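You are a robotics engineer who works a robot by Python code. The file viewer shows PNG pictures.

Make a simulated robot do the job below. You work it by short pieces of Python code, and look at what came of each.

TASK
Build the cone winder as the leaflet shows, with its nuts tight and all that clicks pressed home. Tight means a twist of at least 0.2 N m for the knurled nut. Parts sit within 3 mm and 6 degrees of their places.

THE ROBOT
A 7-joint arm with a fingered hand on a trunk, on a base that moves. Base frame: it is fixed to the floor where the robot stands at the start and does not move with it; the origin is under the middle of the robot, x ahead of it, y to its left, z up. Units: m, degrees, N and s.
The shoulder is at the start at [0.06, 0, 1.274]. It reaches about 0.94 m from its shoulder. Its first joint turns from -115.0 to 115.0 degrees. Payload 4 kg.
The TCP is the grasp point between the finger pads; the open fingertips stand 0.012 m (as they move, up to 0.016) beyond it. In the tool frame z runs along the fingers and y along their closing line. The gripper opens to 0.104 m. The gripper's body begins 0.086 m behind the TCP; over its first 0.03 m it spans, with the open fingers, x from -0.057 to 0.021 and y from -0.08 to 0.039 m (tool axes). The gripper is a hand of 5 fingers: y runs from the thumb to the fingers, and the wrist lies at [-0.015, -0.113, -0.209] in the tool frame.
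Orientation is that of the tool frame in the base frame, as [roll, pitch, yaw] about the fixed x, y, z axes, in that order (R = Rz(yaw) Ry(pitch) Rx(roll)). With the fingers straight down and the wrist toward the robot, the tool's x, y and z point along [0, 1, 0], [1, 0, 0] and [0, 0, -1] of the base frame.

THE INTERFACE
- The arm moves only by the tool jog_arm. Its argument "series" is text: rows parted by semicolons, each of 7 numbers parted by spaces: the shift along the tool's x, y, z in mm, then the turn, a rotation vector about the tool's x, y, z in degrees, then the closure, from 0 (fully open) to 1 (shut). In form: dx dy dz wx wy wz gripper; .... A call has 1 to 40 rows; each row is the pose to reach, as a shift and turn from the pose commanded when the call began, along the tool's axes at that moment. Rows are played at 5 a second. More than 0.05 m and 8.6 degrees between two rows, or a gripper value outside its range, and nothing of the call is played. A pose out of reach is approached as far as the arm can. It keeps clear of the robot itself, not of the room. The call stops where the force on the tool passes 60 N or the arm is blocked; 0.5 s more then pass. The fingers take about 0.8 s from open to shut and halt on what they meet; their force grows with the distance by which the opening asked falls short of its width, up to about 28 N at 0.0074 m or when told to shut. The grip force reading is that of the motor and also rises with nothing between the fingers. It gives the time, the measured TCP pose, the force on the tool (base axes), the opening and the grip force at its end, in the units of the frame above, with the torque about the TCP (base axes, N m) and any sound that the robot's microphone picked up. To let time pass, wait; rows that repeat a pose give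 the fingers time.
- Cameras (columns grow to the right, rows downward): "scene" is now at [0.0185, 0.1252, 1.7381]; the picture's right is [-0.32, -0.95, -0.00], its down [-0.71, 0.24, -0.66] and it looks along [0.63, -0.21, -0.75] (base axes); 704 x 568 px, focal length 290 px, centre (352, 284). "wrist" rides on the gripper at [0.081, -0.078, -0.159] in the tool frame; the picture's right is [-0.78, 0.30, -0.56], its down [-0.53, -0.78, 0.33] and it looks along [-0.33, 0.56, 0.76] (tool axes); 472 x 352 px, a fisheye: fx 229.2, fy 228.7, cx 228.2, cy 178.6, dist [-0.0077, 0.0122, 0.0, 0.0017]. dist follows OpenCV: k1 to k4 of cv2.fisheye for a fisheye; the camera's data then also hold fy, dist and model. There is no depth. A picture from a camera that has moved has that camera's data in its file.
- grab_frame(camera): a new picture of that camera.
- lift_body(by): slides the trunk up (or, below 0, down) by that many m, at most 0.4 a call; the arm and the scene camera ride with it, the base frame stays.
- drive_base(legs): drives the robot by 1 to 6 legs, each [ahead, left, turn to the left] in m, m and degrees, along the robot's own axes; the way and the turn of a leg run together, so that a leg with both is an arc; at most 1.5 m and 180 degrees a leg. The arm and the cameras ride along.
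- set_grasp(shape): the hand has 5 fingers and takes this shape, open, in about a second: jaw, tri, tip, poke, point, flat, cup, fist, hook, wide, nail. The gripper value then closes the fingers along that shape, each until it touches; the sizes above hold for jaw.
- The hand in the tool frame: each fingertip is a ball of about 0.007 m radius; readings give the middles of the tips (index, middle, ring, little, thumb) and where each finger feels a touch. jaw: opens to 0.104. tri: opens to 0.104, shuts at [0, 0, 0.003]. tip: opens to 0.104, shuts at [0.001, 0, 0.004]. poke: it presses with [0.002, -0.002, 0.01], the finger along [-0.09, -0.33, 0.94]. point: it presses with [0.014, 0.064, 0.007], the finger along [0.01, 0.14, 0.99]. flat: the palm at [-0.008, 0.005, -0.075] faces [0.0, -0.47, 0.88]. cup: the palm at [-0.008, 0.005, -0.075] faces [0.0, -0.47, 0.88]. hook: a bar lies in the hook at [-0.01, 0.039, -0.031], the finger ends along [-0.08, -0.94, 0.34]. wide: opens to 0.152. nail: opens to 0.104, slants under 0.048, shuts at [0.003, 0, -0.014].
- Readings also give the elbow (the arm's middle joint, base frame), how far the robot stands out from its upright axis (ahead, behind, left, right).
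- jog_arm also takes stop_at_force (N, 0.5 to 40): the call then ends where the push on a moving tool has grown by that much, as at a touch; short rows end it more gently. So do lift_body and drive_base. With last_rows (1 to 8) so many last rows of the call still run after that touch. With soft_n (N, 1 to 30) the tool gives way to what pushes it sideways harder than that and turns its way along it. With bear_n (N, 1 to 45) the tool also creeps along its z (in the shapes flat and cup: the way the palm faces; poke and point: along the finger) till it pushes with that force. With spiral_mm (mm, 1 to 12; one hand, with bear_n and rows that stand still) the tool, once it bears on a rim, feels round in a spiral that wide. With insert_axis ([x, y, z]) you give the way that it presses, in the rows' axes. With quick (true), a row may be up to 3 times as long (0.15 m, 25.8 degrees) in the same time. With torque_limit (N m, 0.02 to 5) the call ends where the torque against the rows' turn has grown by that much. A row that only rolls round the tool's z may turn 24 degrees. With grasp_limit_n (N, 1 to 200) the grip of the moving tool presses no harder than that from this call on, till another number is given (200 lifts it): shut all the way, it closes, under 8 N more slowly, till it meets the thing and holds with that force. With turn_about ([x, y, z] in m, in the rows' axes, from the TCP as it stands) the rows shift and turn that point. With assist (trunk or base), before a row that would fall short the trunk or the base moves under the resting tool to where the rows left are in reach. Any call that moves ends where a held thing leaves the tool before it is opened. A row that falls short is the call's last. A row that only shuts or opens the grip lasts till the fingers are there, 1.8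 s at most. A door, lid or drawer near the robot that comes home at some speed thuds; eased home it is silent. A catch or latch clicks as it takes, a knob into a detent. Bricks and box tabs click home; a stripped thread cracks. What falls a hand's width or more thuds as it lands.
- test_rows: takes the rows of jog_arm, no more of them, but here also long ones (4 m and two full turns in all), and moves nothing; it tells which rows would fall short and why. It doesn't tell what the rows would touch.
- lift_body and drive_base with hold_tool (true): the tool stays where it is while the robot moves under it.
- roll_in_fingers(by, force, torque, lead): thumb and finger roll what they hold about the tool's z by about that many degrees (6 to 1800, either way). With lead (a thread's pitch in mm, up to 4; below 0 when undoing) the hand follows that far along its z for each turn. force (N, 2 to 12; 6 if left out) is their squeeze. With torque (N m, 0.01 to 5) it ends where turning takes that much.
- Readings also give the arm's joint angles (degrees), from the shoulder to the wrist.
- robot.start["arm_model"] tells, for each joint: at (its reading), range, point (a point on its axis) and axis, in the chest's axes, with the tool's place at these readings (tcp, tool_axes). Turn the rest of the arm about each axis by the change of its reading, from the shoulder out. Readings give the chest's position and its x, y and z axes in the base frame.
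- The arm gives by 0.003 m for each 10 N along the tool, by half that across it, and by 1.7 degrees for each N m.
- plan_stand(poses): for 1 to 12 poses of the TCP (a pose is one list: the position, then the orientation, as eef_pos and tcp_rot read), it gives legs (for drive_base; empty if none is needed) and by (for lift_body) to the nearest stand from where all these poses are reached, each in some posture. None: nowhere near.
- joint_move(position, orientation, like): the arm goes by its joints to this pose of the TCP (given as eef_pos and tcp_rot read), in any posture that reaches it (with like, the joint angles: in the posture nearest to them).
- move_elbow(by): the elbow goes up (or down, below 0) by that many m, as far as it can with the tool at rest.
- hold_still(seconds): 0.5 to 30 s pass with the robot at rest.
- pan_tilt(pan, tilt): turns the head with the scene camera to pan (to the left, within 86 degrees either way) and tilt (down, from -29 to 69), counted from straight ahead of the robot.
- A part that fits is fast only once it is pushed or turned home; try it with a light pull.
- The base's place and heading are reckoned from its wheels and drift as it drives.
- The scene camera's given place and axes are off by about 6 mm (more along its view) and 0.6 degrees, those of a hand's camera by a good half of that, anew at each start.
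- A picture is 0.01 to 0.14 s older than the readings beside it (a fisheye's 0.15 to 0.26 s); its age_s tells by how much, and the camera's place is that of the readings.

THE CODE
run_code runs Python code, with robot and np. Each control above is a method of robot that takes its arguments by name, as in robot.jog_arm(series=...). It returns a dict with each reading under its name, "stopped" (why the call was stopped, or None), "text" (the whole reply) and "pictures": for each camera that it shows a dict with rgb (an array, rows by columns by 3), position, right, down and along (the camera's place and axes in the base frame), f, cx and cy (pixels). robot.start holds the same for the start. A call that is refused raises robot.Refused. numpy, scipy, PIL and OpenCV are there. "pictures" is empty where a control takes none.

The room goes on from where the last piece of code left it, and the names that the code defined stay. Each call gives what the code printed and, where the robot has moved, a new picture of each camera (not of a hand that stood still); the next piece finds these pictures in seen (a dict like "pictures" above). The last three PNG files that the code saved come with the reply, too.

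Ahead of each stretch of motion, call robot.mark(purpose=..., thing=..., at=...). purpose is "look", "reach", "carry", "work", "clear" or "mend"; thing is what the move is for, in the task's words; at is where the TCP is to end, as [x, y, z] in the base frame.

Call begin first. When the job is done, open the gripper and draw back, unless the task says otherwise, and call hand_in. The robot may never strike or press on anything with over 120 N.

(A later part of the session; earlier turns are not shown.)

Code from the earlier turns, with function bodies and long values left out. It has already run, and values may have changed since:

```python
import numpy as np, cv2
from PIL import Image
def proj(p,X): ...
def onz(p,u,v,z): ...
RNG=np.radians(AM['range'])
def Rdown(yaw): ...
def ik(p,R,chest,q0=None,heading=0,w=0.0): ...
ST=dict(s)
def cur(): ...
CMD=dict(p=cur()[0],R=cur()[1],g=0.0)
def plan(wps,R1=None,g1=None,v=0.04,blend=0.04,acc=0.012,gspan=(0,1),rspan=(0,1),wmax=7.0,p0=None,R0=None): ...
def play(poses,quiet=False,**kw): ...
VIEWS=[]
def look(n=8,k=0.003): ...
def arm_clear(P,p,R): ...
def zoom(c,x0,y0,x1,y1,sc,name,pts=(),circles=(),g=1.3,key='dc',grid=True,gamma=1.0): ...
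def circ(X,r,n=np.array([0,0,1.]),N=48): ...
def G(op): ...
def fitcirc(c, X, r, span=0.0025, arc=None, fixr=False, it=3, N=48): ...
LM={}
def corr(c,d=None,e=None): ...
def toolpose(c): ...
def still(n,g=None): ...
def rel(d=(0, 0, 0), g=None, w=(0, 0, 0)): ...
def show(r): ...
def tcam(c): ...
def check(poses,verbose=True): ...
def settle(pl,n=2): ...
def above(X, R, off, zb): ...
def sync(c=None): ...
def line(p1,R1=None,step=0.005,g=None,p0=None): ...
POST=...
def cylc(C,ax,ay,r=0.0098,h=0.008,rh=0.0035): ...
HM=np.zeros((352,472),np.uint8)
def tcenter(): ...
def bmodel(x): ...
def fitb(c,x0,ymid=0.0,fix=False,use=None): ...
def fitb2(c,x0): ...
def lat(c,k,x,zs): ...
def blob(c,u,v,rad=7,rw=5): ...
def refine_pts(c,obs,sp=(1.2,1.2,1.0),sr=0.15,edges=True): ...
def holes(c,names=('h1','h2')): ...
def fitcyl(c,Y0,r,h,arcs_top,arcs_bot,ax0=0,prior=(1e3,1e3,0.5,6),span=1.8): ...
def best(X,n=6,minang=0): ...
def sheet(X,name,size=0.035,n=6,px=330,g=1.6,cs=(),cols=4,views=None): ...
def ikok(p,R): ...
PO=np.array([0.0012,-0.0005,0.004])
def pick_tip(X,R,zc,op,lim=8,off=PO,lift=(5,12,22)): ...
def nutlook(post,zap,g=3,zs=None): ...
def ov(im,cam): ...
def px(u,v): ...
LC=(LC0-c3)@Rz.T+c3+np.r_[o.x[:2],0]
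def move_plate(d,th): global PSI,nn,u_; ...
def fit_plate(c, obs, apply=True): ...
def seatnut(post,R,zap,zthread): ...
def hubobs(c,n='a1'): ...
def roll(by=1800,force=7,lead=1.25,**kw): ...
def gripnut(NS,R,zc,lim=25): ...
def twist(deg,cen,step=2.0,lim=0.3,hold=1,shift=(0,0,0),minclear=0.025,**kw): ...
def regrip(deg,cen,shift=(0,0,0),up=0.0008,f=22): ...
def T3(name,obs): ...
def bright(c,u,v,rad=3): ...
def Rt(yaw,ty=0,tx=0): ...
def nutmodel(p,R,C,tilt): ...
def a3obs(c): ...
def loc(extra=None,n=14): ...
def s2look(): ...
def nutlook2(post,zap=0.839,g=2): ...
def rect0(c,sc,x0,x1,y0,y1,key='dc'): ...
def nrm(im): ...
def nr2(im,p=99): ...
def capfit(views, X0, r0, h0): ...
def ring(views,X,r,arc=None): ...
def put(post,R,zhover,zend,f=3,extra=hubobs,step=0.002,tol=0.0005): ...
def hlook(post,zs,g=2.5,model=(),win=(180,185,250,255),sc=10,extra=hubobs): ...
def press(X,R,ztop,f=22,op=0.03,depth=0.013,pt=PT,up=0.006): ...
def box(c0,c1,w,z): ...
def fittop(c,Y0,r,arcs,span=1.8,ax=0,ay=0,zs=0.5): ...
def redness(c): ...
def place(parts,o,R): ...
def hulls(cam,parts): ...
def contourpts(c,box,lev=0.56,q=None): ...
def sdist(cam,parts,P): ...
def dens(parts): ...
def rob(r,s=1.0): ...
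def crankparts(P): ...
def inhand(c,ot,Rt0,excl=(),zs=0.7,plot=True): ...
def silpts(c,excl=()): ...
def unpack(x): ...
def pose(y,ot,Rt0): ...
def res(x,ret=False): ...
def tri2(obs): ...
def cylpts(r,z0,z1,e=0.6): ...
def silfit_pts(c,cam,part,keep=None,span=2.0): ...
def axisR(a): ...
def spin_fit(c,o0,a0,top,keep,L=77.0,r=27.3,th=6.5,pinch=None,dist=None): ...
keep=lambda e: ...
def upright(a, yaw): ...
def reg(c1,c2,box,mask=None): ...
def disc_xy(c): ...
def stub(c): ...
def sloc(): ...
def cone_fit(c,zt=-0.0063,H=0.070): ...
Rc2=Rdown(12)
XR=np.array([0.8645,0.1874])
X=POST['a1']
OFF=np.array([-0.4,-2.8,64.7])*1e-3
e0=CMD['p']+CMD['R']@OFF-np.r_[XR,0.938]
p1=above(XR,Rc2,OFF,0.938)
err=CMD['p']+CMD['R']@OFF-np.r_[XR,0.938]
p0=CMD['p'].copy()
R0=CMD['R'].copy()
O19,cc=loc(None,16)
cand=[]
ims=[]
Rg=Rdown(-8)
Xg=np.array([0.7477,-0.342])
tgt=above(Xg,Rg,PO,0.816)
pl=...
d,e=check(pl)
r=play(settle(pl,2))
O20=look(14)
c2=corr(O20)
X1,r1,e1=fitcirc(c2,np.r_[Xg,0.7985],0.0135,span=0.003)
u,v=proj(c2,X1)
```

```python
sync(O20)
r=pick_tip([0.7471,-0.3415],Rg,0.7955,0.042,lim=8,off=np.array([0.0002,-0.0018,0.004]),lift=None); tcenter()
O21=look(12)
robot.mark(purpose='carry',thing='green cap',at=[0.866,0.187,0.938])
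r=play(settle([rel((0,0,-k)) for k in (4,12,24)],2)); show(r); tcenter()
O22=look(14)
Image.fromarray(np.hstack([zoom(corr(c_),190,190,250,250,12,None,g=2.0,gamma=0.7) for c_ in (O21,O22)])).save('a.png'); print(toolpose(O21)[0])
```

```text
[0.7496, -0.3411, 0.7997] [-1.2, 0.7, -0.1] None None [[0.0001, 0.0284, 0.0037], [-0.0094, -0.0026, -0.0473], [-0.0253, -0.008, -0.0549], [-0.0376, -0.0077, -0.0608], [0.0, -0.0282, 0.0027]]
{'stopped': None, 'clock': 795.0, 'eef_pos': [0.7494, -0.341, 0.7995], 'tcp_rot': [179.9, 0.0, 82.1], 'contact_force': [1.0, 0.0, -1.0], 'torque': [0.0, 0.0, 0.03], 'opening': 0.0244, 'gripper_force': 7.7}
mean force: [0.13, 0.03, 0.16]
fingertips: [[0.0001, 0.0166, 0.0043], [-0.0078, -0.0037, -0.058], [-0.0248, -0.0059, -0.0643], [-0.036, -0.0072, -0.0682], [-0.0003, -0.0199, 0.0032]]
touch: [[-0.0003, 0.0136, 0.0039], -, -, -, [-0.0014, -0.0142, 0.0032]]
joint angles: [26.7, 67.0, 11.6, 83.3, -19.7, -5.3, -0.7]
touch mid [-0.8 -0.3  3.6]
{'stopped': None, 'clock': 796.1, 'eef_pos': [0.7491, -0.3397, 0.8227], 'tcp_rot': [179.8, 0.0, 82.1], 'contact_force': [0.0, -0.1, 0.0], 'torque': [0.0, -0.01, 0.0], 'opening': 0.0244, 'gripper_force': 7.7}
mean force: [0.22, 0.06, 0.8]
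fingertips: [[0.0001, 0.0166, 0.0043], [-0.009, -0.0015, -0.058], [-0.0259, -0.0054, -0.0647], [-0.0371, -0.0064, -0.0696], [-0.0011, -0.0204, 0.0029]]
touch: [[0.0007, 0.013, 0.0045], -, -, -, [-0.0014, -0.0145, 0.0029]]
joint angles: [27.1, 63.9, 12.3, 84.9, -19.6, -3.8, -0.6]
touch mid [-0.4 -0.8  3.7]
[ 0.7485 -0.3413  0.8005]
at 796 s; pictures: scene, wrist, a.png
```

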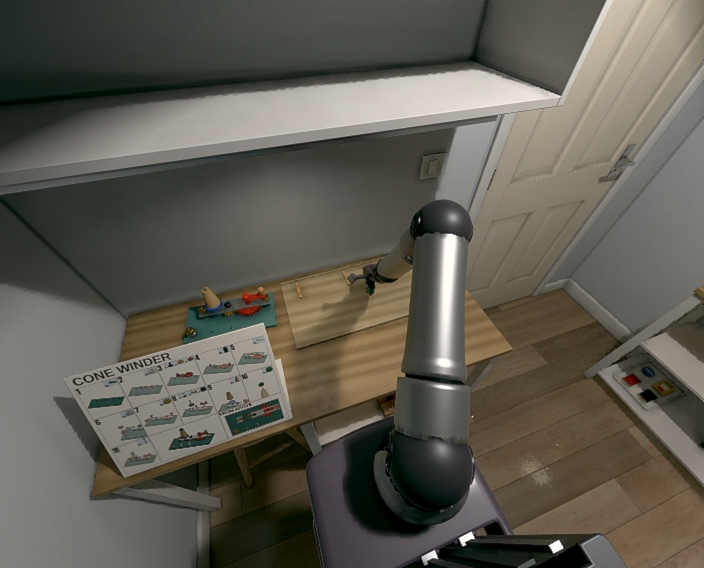

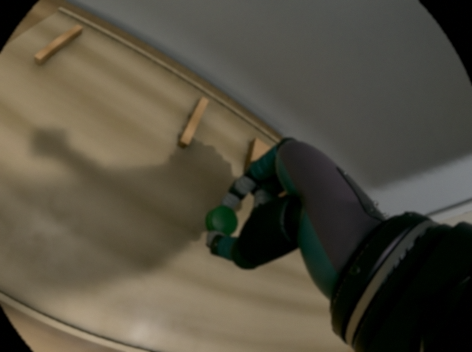

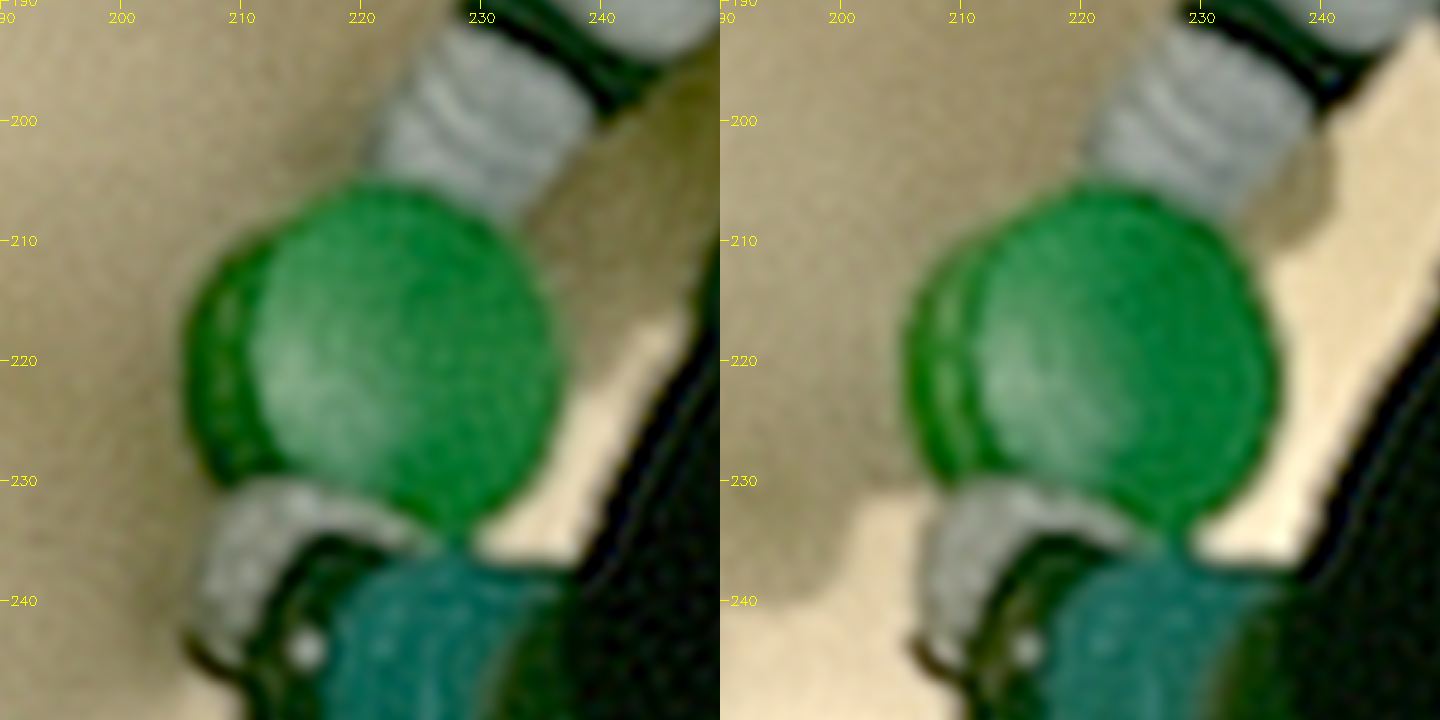

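```python
x,m=fitcyl(O22,[-0.5,-1.2,1.6],0.0135,0.010,[(125,235)],[(-50,45)]); print(x.round(2))
OFF=np.r_[x[:2],x[2]+10]*1e-3; GC=x.copy(); Rg2=Rdown(12); XR=np.array([0.8643,0.1872])
im0=zoom(tcam(O22),190,190,250,250,8,None,g=2.0,gamma=0.7,circles=cylc(x[:3],x[3],0,0.0135,0.010)[:2])
tgt=above(XR,Rg2,OFF,0.941)
pl=plan([[CMD['p'][0],CMD['p'][1],0.87],[0.83,0.0,0.955],[tgt[0],tgt[1],0.97],tgt],Rg2,None,v=0.045,blend=0.045,acc=0.012,rspan=(0.1,0.85)); d,e=check(pl); assert d>0.025
r=play(settle(pl,2)); show(r); tcenter()
O23,cc=loc(None,16); print('err',((CMD['p']+CMD['R']@OFF-np.r_[XR,0.941])*1e3).round(1))
x,m=fitcyl(O23,GC[:3],0.0135,0.010,[(125,235)],[(-50,45)]); print(x.round(2))
Image.fromarray(np.hstack([im0]+[zoom(cc,185,190,245,250,8,None,g=2.2,gamma=0.7,circles=cs) for cs in ((),[circ(np.r_[XR,0.932],0.0033),circ(np.r_[XR,0.9255],0.0128)])])).save('a.png')
```

```text
[-0.99 -2.   -0.19  3.78]
rows 17 leaflet clear 0.117 ik err 0.0000 q [-32.  72.  -5.  39. -10.  34.  23.]
{'stopped': None, 'clock': 801.0, 'eef_pos': [0.8662, 0.1885, 0.9522], 'tcp_rot': [179.9, 0.0, 102.0], 'contact_force': [-0.8, 0.1, -0.7], 'torque': [0.01, -0.04, -0.03], 'opening': 0.0244, 'gripper_force': 7.7}
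mean force: [0.1, -0.07, -0.14]
fingertips: [[0.0001, 0.0166, 0.0043], [-0.009, -0.0015, -0.058], [-0.0259, -0.0054, -0.0647], [-0.0371, -0.0064, -0.0696], [-0.0011, -0.0204, 0.0029]]
touch: [[-0.0001, 0.013, 0.0034], -, -, -, [-0.001, -0.0149, 0.0025]]
joint angles: [-32.0, 70.7, -4.0, 40.1, -11.1, 33.7, 23.9]
touch mid [-0.6 -1.   2.9]
refine_pts 27 [-0.26 -0.01  0.65 -0.09  0.04 -0.05] [array([ 0. , -0.3]), array([-0.2,  0.1])] tcp shift [-0.4 -0.4  0.7]
err [-0.4 -0.5  1.3]
[-1.11 -2.21 -0.28  4.9 ]
at 801 s; pictures: scene, wrist, a.png
```

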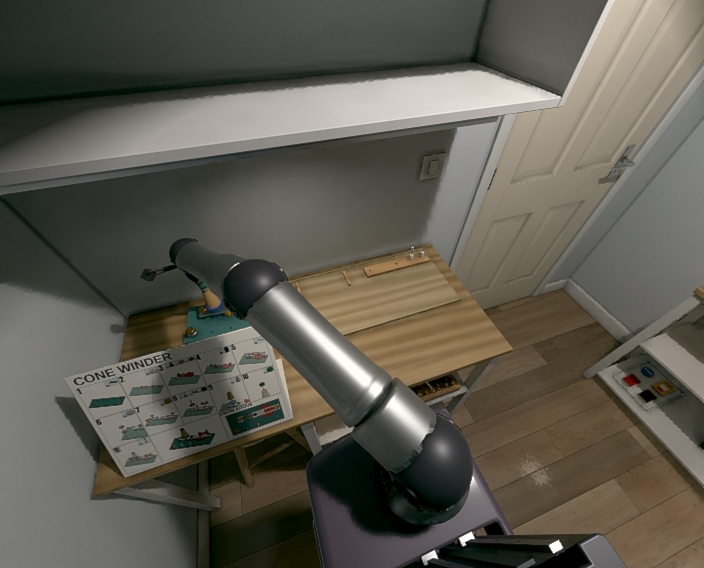

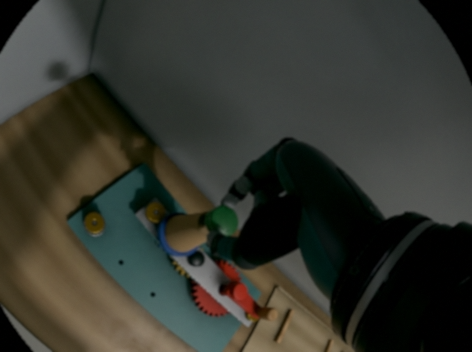

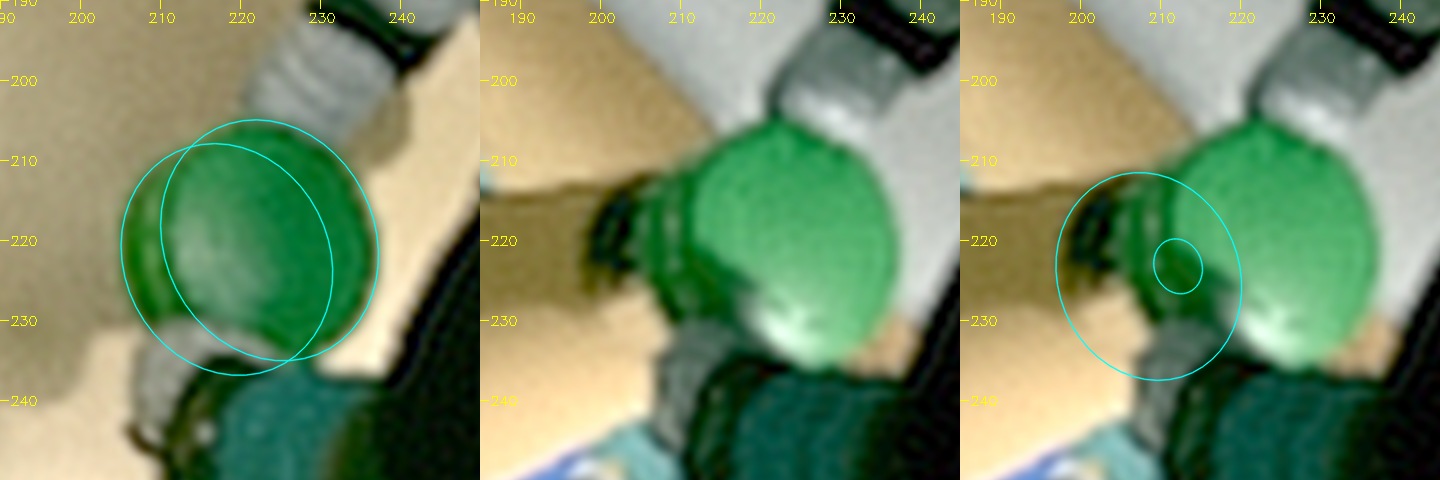

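```python
OFF=np.array([-1.1,-1.4,11.0])*1e-3
pa=above(XR,Rg2,OFF,0.9365); pb=above(XR,Rg2,OFF,0.925); pa[0]-=0.0004; pb[0]-=0.0004
r=play(line(pa,Rg2,0.0025)+line(pb,Rg2,0.00125,p0=pa)+[(pb,Rg2,1.0)],stop_at_force=2.5); show(r)
O24,cc=loc(None,16); print('err',((CMD['p']+CMD['R']@OFF-np.r_[XR,0])*1e3).round(1))
x,m=fitcyl(O24,GC[:3],0.0135,0.010,[(125,235)],[(-50,45)]); print(x.round(2))
Image.fromarray(np.hstack([zoom(cc,185,190,245,250,11,None,g=2.2,gamma=0.7,circles=cs) for cs in ((),[circ(np.r_[XR,0.932],0.0033),circ(np.r_[XR,0.9255],0.0128)])])).save('a.png')
```

```text
{'stopped': None, 'clock': 803.8, 'eef_pos': [0.8648, 0.1884, 0.9371], 'tcp_rot': [-179.6, -0.3, 102.0], 'contact_force': [0.5, 0.1, 1.5], 'torque': [-0.03, -0.01, -0.01], 'opening': 0.0244, 'gripper_force': 8.0}
fingertips: [[0.0001, 0.0166, 0.0043], [-0.009, -0.0015, -0.058], [-0.0259, -0.0054, -0.0647], [-0.0371, -0.0064, -0.0696], [-0.0011, -0.0204, 0.0029]]
touch: [[0.0008, 0.0126, 0.0043], -, -, -, [-0.0009, -0.0154, 0.0034]]
joint angles: [-31.9, 72.3, -3.9, 39.5, -10.9, 33.1, 23.9]
refine_pts 42 [-0.64  1.22  0.78 -0.17  0.03 -0.07] [array([-0.3, -0.4]), array([-0.3, -0. ])] tcp shift [-0.8  0.6  0.9]
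err [ -0.6  -0.  926.2]
[-0.98 -1.97 -0.47  4.74]
at 804 s; pictures: scene, wrist, a.png
```

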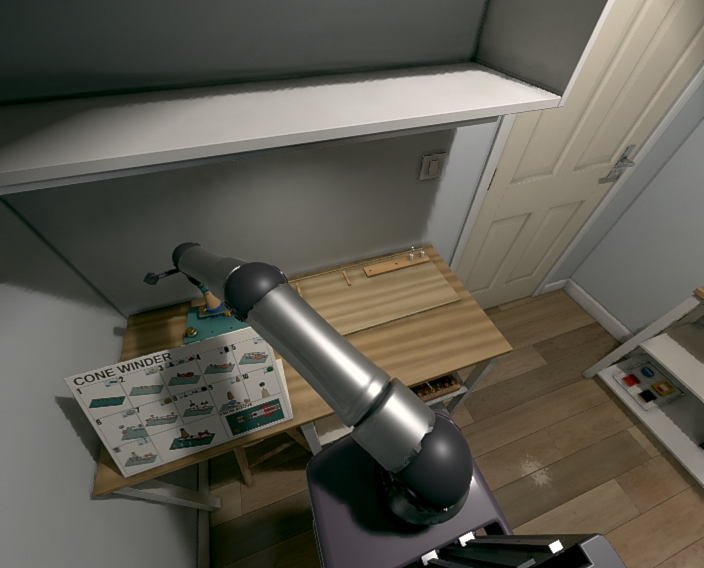

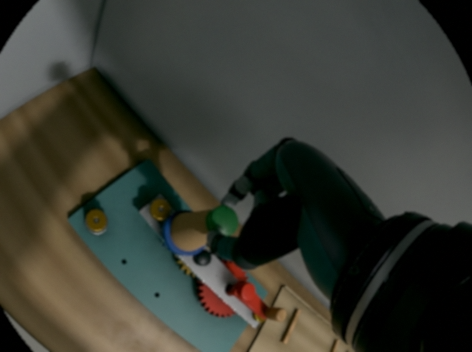

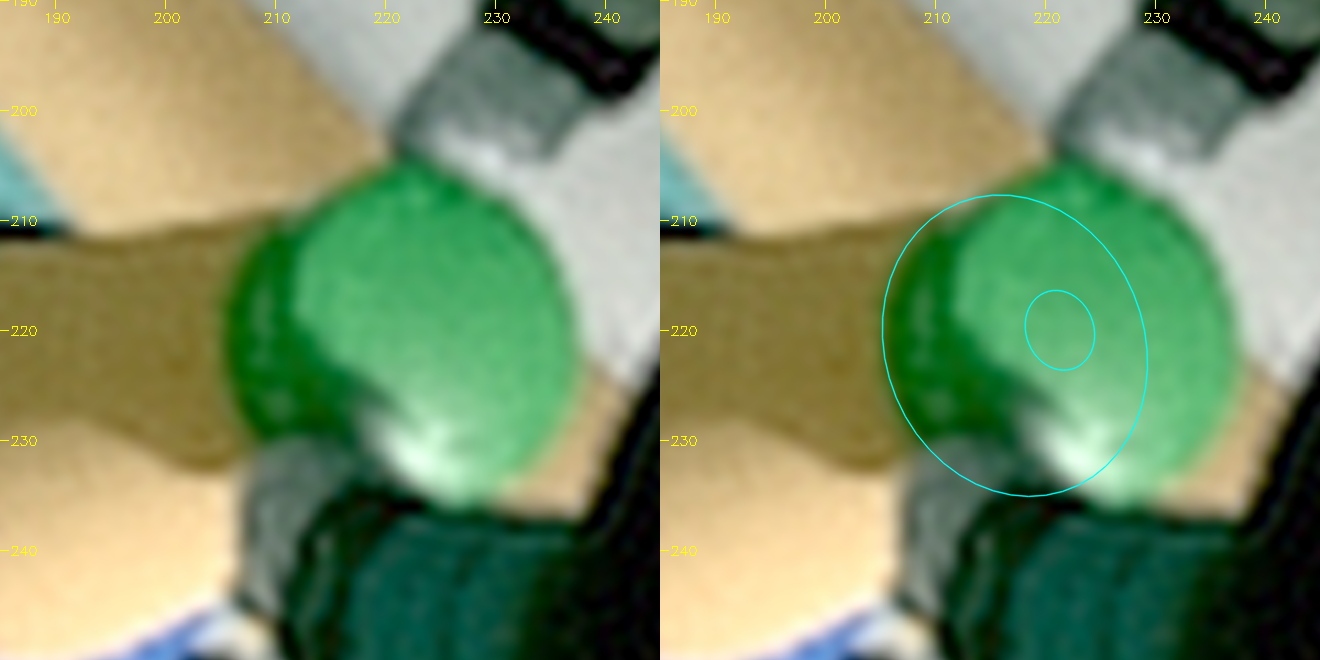

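```python
robot.mark(purpose='work',thing='green cap',at=[0.865,0.188,0.934])
r=play(line(CMD['p']+[-0.0003,0,-0.0075],CMD['R'],0.00125)+still(0),stop_at_force=15,grasp_limit_n=14); print(r['text'])
O25,cc=loc(None,16); print('err',((CMD['p']+CMD['R']@OFF-np.r_[XR,0])*1e3).round(1))
Image.fromarray(np.hstack([zoom(cc,185,190,245,250,11,None,g=2.2,gamma=0.7,circles=cs) for cs in ((),[circ(np.r_[XR,0.9255],0.0135),circ(np.r_[XR,0.9355],0.0135)])])).save('a.png')
```

```text
{'stopped': None, 'clock': 805.6, 'eef_pos': [0.8657, 0.1911, 0.9352], 'tcp_rot': [180.0, -0.3, 102.2], 'contact_force': [-0.1, -1.0, 7.8], 'torque': [0.03, 0.0, -0.02], 'opening': 0.0227, 'gripper_force': 14.2}
clock: 805.6
eef_pos: [0.8657, 0.1911, 0.9352]
tcp_rot: [180.0, -0.3, 102.2]
contact_force: [-0.1, -1.0, 7.8]
torque: [0.03, 0.0, -0.02]
opening: 0.0227
gripper_force: 14.2
shape: tip
fingertips: [[0.0001, 0.0166, 0.0043], [-0.009, -0.0015, -0.058], [-0.0259, -0.0054, -0.0647], [-0.0371, -0.0064, -0.0696], [0.0007, -0.0179, 0.0011]]
touch: [[0.0011, 0.013, 0.0025], -, -, -, [0.0, -0.0133, 0.0008]]
joint angles: [-32.1, 72.9, -4.1, 39.3, -11.0, 32.4, 24.3]
elbow: [0.4628, 0.0076, 1.2752]
joints allow a turn about the tool's z of: [40.0, -50.0]
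trunk travel left (down, up): [-0.751, 0.239]
robot x, y, heading: [0.1084, -0.1515, -3.0]
stands out: [0.78, 0.276, 0.417, 0.276]
chest position: [0.1134, -0.1488, 1.1726]
chest axes: [[0.9983, -0.058, -0.0014], [0.058, 0.9983, -0.0015], [0.0015, 0.0014, 1.0]]
head pan, tilt: [-18.8, 48.4]
refine_pts 22 [-0.31 -0.56  1.76 -0.06 -0.01 -0.06] [array([-0.1, -0.1]), array([0.1, 0.3])] tcp shift [-0.4 -0.8  1.8]
err [ -0.    1.  923.3]
at 806 s; pictures: scene, wrist, a.png
```

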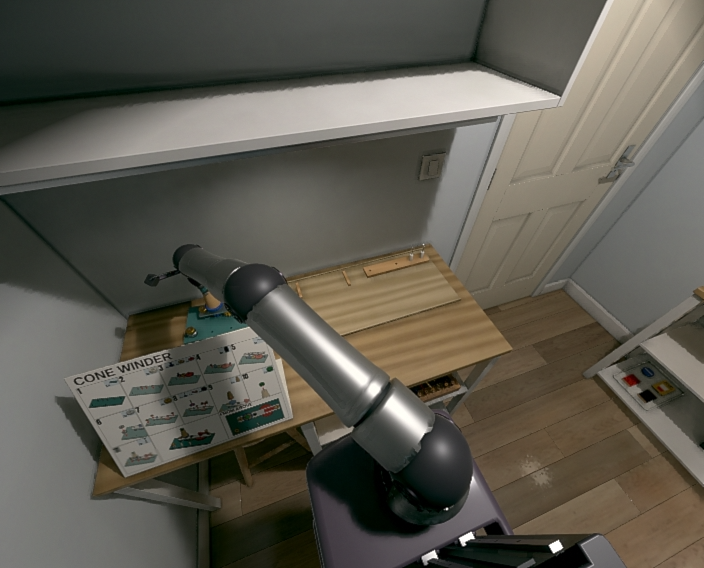

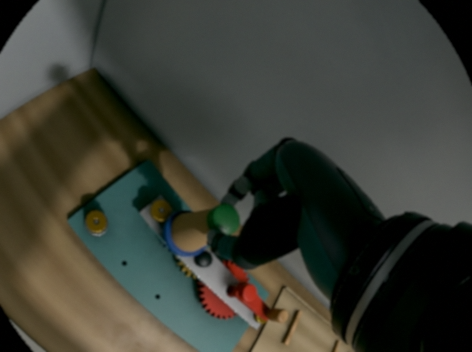

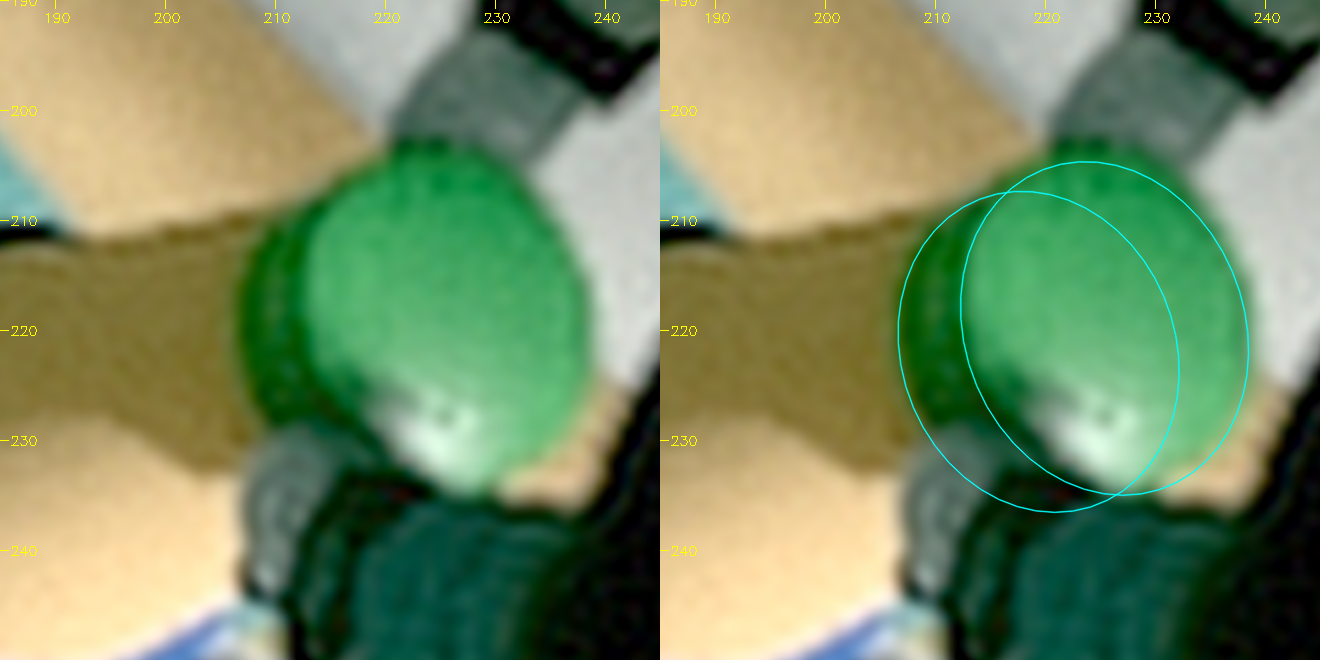

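```python
r=play(line(CMD['p']+[0,-0.0005,-0.008],CMD['R'],0.00135),stop_at_force=10); print(r['text'])
O26,cc=loc(None,16); print('err',((CMD['p']+CMD['R']@OFF-np.r_[XR,0])*1e3).round(1))
Image.fromarray(np.hstack([zoom(cc,185,190,245,250,11,None,g=2.2,gamma=0.7,circles=cs) for cs in ((),[circ(np.r_[XR,0.9255],0.0135),circ(np.r_[XR,0.9355],0.0135)])])).save('a.png')
```

```text
{'stopped': None, 'clock': 807.3, 'eef_pos': [0.8663, 0.1903, 0.9262], 'tcp_rot': [179.9, -0.3, 102.2], 'contact_force': [0.0, -0.5, 10.3], 'torque': [-0.01, 0.0, 0.0], 'opening': 0.0212, 'gripper_force': 13.8}
clock: 807.3
eef_pos: [0.8663, 0.1903, 0.9262]
tcp_rot: [179.9, -0.3, 102.2]
contact_force: [0.0, -0.5, 10.3]
torque: [-0.01, 0.0, 0.0]
opening: 0.0212
gripper_force: 13.8
shape: tip
fingertips: [[0.0014, 0.0148, 0.0023], [-0.009, -0.0015, -0.058], [-0.0259, -0.0054, -0.0647], [-0.0371, -0.0064, -0.0696], [0.0003, -0.0162, 0.0022]]
touch: [[0.0007, 0.0131, 0.0031], -, -, -, [0.0009, -0.0128, 0.0018]]
joint angles: [-32.1, 73.6, -4.2, 39.2, -11.0, 31.8, 24.4]
elbow: [0.4654, 0.01, 1.273]
joints allow a turn about the tool's z of: [40.0, -50.0]
trunk travel left (down, up): [-0.751, 0.239]
robot x, y, heading: [0.1084, -0.1515, -3.0]
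stands out: [0.78, 0.276, 0.416, 0.276]
chest position: [0.1131, -0.1489, 1.1726]
chest axes: [[0.9983, -0.0579, -0.0012], [0.0579, 0.9983, -0.0014], [0.0012, 0.0014, 1.0]]
head pan, tilt: [-18.8, 48.4]
heard: snap
refine_pts 31 [ 0.13  0.5   0.42 -0.17  0.06  0.03] [array([ 0. , -0.3]), array([-0. , -0.1])] tcp shift [0.  0.1 0.5]
err [ -0.7   0.4 915.7]
at 807 s; pictures: scene, wrist, a.png
```

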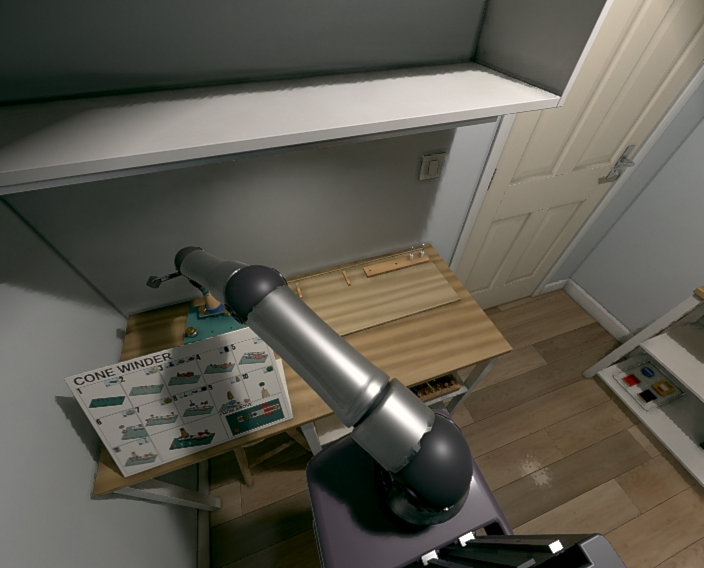

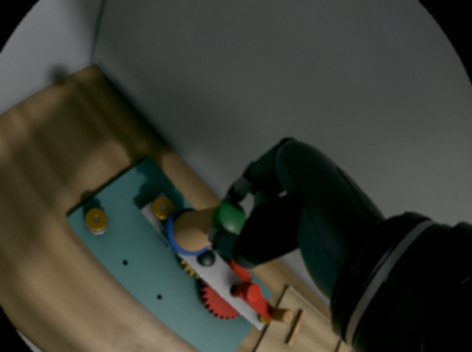

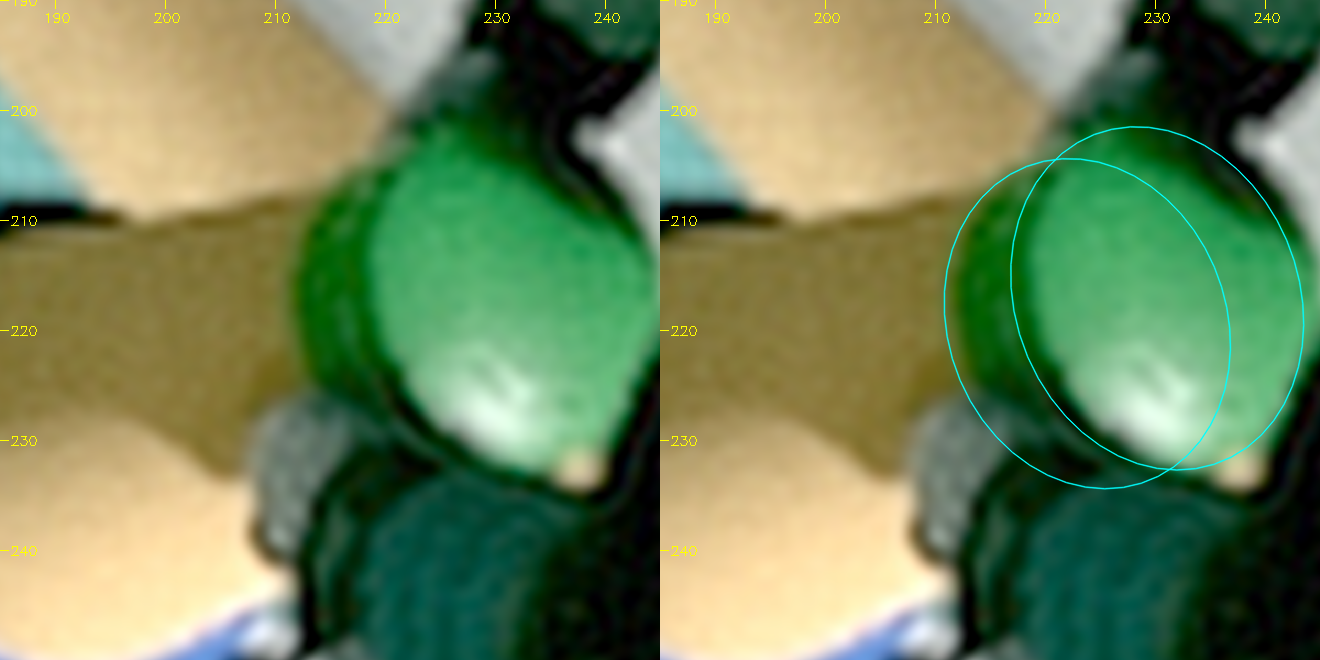

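```python
robot.mark(purpose='clear',thing='green cap',at=[0.866,0.19,0.965])
p0=CMD['p'].copy(); R0=CMD['R'].copy()
r=play(settle([(p0+[0,0,0.001],R0,G(0.040)),(p0+[0,0,0.008],R0,G(0.048)),(p0+[0,0,0.024],R0,G(0.048)),(p0+[0,-0.002,0.040],R0,G(0.048))],2),quiet=True); print(r['stopped'],r['contact_force'],r.get('touch'))
O27,cc=loc(None,16)
Image.fromarray(np.hstack([zoom(cc,145,185,245,275,7,None,g=2.2,gamma=0.7,circles=cs) for cs in ((),[circ(np.r_[XR,0.9255],0.0135),circ(np.r_[XR,0.9355],0.0135),circ(np.r_[XR,0.8545],0.022)])])).save('a.png')
print(RNG, LC)
```

```text
None [-0.1, -0.1, 0.4] None
refine_pts 20 [-0.34 -0.91  0.14 -0.06  0.03 -0.07] [array([ 0.1, -0.1]), array([-0. ,  0.2])] tcp shift [-0.5 -1.2  0.2]
[[-1.9548  1.9548]
 [-0.3142  2.7053]
 [-2.5656  2.5656]
 [ 0.0349  2.6529]
 [-2.8623  2.8623]
 [-2.0071  2.0071]
 [-3.002   3.002 ]] [[0.458  0.4496 0.785 ]
 [0.4377 0.0307 0.785 ]
 [0.5877 0.0234 1.0457]
 [0.608  0.4423 1.0457]]
at 809 s; pictures: scene, wrist, a.png
```

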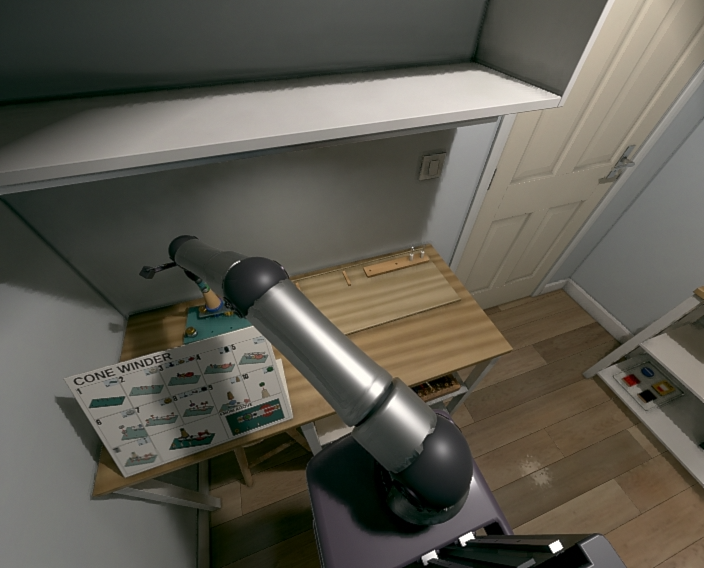

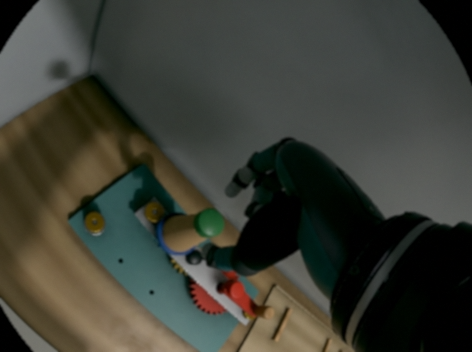

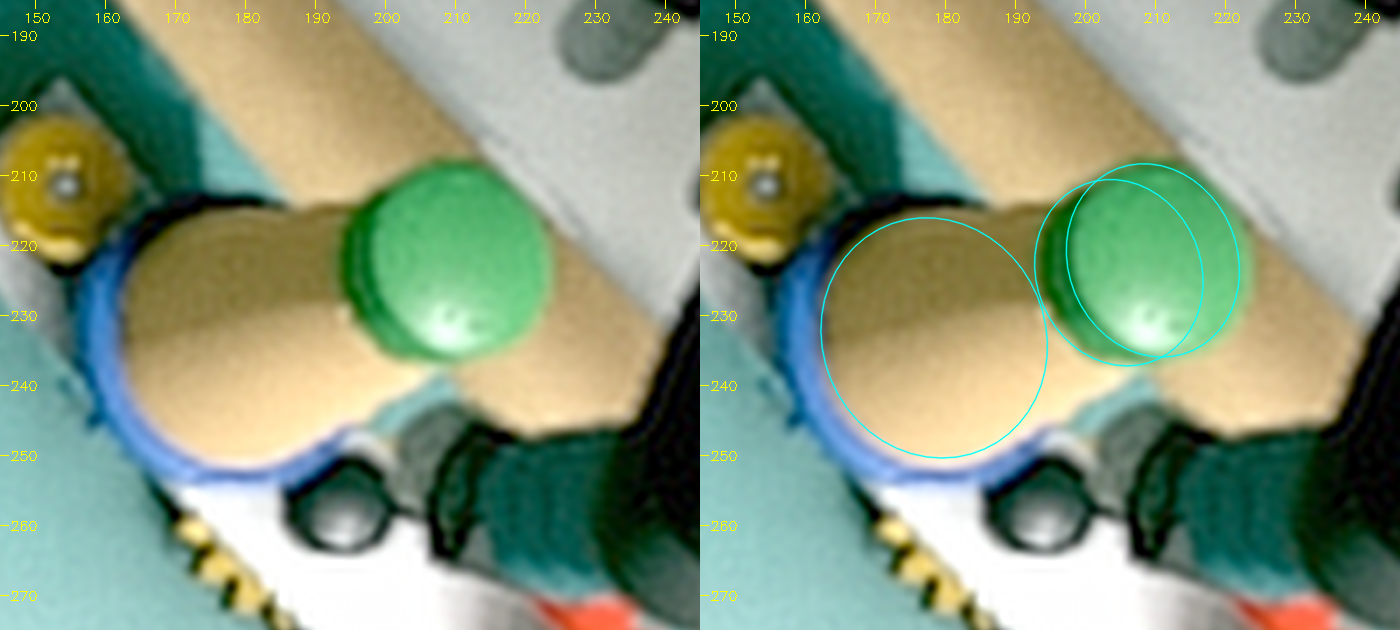

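```python
# rough capsule model of the hand in a fingertip pinch (tool frame)
CAPS=[((0.001,0.012,0.004),(0.003,0.030,-0.015),0.008),((0.003,0.030,-0.015),(0.008,0.038,-0.04),0.009),((0.008,0.038,-0.04),(0.011,0.025,-0.085),0.012),
      ((-0.010,0.032,-0.035),(-0.009,0.027,-0.085),0.010),((-0.028,0.030,-0.04),(-0.028,0.022,-0.085),0.010),((-0.044,0.020,-0.045),(-0.046,0.012,-0.092),0.010),
      ((-0.044,0.020,-0.045),(-0.037,-0.007,-0.065),0.009),((-0.042,0.015,-0.10),(-0.042,-0.07,-0.15),0.016),((0.005,0.02,-0.10),(0.005,-0.07,-0.15),0.016),
      ((0,-0.012,0.003),(0.005,-0.035,-0.04),0.010),((0.005,-0.035,-0.04),(0.003,-0.055,-0.11),0.02),((0.081,-0.078,-0.159),(0.02,-0.09,-0.19),0.025),((-0.015,-0.085,-0.16),(-0.015,-0.113,-0.209),0.04)]
HPTS=np.array([np.array(a)+(np.array(b)-np.array(a))*t for a,b,r_ in CAPS for t in np.linspace(0,1,7)]); HR=np.repeat([r_ for a,b,r_ in CAPS],7)
def dcone(p,R):
    W=p+HPTS@R.T; rho=np.hypot(*(W[:,:2]-POST['a1']).T); z=W[:,2]
    zz=np.r_[0.8465,0.8545,np.linspace(0.855,0.926,16),0.9385]; rr=np.r_[0.0275,0.0275,np.linspace(0.022,0.0128,16),0.0135]
    return (np.sqrt(np.clip(rho[:,None]-rr,0,None)**2+(z[:,None]-zz)**2).min(1)-HR).min()
ch0=np.array(ST['chest position']); q_now=np.radians(ST['joint angles'])
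def evalpose(X,zc,yaw,ty,cy,cz,tx=0):
    R=Rt(yaw,ty,tx); p=above(X,R,PO,zc); ch=np.array([ch0[0]+0.052*(cy-ch0[1]),cy,cz])
    az=np.degrees(np.arctan2(X[1]-cy,X[0]-0.17)); q0=np.radians([-az,70,0,55,0,20,az-yaw])
    q,e,P=ik(p,R,ch,q0,-3); return e,arm_clear(P,p,R),dcone(p,R),np.degrees(q).round()
for h in ('h1','h2'):
    for yaw,ty in ((-100,8),(-90,8),(-75,8),(-60,8),(-10,0),(0,0),(0,8),(20,0),(35,8),(45,8),(60,0),(70,0),(90,0),(70,-12),(86,-12)):
        best=None
        for cy in (-0.3,-0.22,-0.15,-0.05,0.05,0.15):
            for cz in (1.172,1.26,1.35):
                e,dl,dc,q=evalpose(LM[h],0.817,yaw,ty,cy,cz)
                if e<0.0005 and q[3]>20:
                    sc=min(dl,0.035)-0.01*abs(cy+0.25)-0.01*abs(cz-1.172)
                    if best is None or sc>best[0]: best=(sc,cy,cz,round(dl,3),round(dc,3),q)
        print(h,yaw,ty,best[1:] if best else None)
```

```text
h1 -100 8 (0.15, 1.172, np.float64(0.039), np.float64(0.036), array([-33.,  80., -27.,  53.,  -9.,  64., 129.]))
h1 -90 8 (0.15, 1.26, np.float64(0.038), np.float64(0.029), array([-35.,  90., -31.,  50.,  -6.,  52., 125.]))
h1 -75 8 (0.15, 1.35, np.float64(0.027), np.float64(0.02), array([-36., 102., -37.,  46.,  -1.,  39., 118.]))
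h1 -60 8 (0.15, 1.26, np.float64(0.014), np.float64(0.01), array([-41.,  87., -38.,  68.,   0.,  22.,  99.]))
h1 -10 0 (0.15, 1.35, np.float64(0.022), np.float64(0.003), array([-24.,  93., -21.,  65.,   9.,  -8.,  29.]))
h1 0 0 (0.15, 1.35, np.float64(0.027), np.float64(0.002), array([-14.,  91.,  -7.,  65.,   3., -12.,  10.]))
h1 0 8 (0.15, 1.35, np.float64(0.028), np.float64(0.001), array([  0.,  91.,   9.,  65.,  -4., -13.,   1.]))
h1 20 0 (0.05, 1.26, np.float64(0.036), np.float64(-0.002), array([-11.,  79.,   8.,  71.,  -2.,  -6., -11.]))
h1 35 8 (-0.15, 1.172, np.float64(0.036), np.float64(-0.009), array([-21.,  79.,  17.,  51.,   2.,  17., -17.]))
h1 45 8 (-0.15, 1.172, np.float64(0.041), np.float64(-0.013), array([-18.,  82.,  24.,  46.,   3.,  24., -33.]))
h1 60 0 (-0.15, 1.172, np.float64(0.043), np.float64(0.001), array([-18.,  83.,  25.,  43.,   3.,  28., -50.]))
h1 70 0 (-0.15, 1.172, np.float64(0.041), np.float64(0.003), array([-18.,  87.,  28.,  36.,   5.,  37., -62.]))
h1 90 0 (-0.05, 1.172, np.float64(0.053), np.float64(-0.002), array([ -8.,  87.,  30.,  36.,   9.,  54., -89.]))
h1 70 -12 (-0.15, 1.172, np.float64(0.037), np.float64(0.018), array([-19.,  80.,  24.,  50.,   1.,  20., -61.]))
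h1 86 -12 (-0.15, 1.172, np.float64(0.041), np.float64(0.024), array([-16.,  85.,  31.,  41.,   4.,  33., -82.]))
h2 -100 8 (0.05, 1.26, np.float64(0.039), np.float64(0.027), array([-33.,  94., -26.,  38.,  -7.,  67., 134.]))
h2 -90 8 (0.15, 1.172, np.float64(0.035), np.float64(0.033), array([-33.,  76., -32.,  67.,  -8.,  46., 118.]))
h2 -75 8 (0.15, 1.35, np.float64(0.027), np.float64(0.042), array([-34., 101., -38.,  54.,   1.,  31., 113.]))
h2 -60 8 (0.15, 1.26, np.float64(0.014), np.float64(0.047), array([-37.,  86., -38.,  74.,   3.,  15.,  92.]))
h2 -10 0 (0.15, 1.35, np.float64(0.021), np.float64(0.011), array([-13.,  90., -13.,  68.,   6., -13.,  18.]))
h2 0 0 (0.15, 1.35, np.float64(0.024), np.float64(0.008), array([ -2.,  89.,   1.,  68.,  -1., -15.,  -1.]))
h2 0 8 (0.05, 1.35, np.float64(0.022), np.float64(0.011), array([ -8.,  91.,   4.,  65.,  -2., -14.,   8.]))
h2 20 0 (0.05, 1.35, np.float64(0.034), np.float64(0.007), array([  0.,  92.,  16.,  63.,  -7.,  -9., -21.]))
h2 35 8 (-0.22, 1.172, np.float64(0.036), np.float64(0.009), array([-23.,  79.,  16.,  51.,   2.,  16., -16.]))
h2 45 8 (-0.22, 1.172, np.float64(0.048), np.float64(0.009), array([-19.,  82.,  23.,  46.,   3.,  23., -32.]))
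h2 60 0 (-0.22, 1.172, np.float64(0.049), np.float64(0.006), array([-19.,  83.,  25.,  43.,   3.,  27., -49.]))
h2 70 0 (-0.22, 1.172, np.float64(0.056), np.float64(0.006), array([-19.,  86.,  28.,  37.,   5.,  36., -61.]))
h2 90 0 (-0.15, 1.172, np.float64(0.063), np.float64(0.003), array([-12.,  88.,  30.,  32.,   8.,  54., -86.]))
h2 70 -12 (-0.22, 1.172, np.float64(0.038), np.float64(0.015), array([-20.,  80.,  24.,  50.,   0.,  19., -60.]))
h2 86 -12 (-0.22, 1.172, np.float64(0.054), np.float64(0.015), array([-17.,  85.,  31.,  42.,   3.,  33., -82.]))
at 809 s; pictures: none, as the robot has not moved
```

```python
ims=[zoom(tcam(VIEWS[i]),185,165,285,265,3.5,None,g=2.0,gamma=0.7,grid=False)[:349,:349] for i in (6,20,36,40,53,74,84,105)]
Image.fromarray(np.vstack([np.hstack(ims[:4]),np.hstack(ims[4:])])).save('a.png')
PIN={'P1':np.array([0.843,-0.573]),'P2':np.array([0.840,-0.622])}
cand=[]
for i,c_ in enumerate(VIEWS):
    c2=corr(c_); X=np.r_[PIN['P1'],0.863]; u,v=proj(c2,X); d=np.linalg.norm(c2['position']-X)
    if 10<u<462 and 10<v<345 and d<0.33 and not HM[int(v),int(u)]: cand.append((i,round(d,2),int(u),int(v)))
print(cand)
def ring(X,z,yaw,r=0.007): return circ(np.r_[X,z],r,np.array([np.cos(np.radians(yaw)),np.sin(np.radians(yaw)),0]))
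ims=[]
for i,d,u,v in sorted(cand,key=lambda x:x[1])[:6]:
    c2=corr(VIEWS[i]); u,v=proj(c2,np.r_[(PIN['P1']+PIN['P2'])/2,0.84]); ims.append(zoom(c2,u-45,v-45,u+45,v+45,5.3,None,g=1.6,gamma=0.8)[:476,:476])
while len(ims)<6: ims.append(ims[0]*0)
Image.fromarray(np.vstack([np.hstack(ims[:3]),np.hstack(ims[3:])])).save('b.png')
```

```text
[(3, np.float64(0.27), 204, 47), (6, np.float64(0.27), 214, 28), (34, np.float64(0.2), 159, 78), (35, np.float64(0.19), 191, 46), (36, np.float64(0.2), 175, 66), (44, np.float64(0.33), 323, 135), (84, np.float64(0.31), 288, 81)]
at 809 s; pictures: a.png, b.png
```

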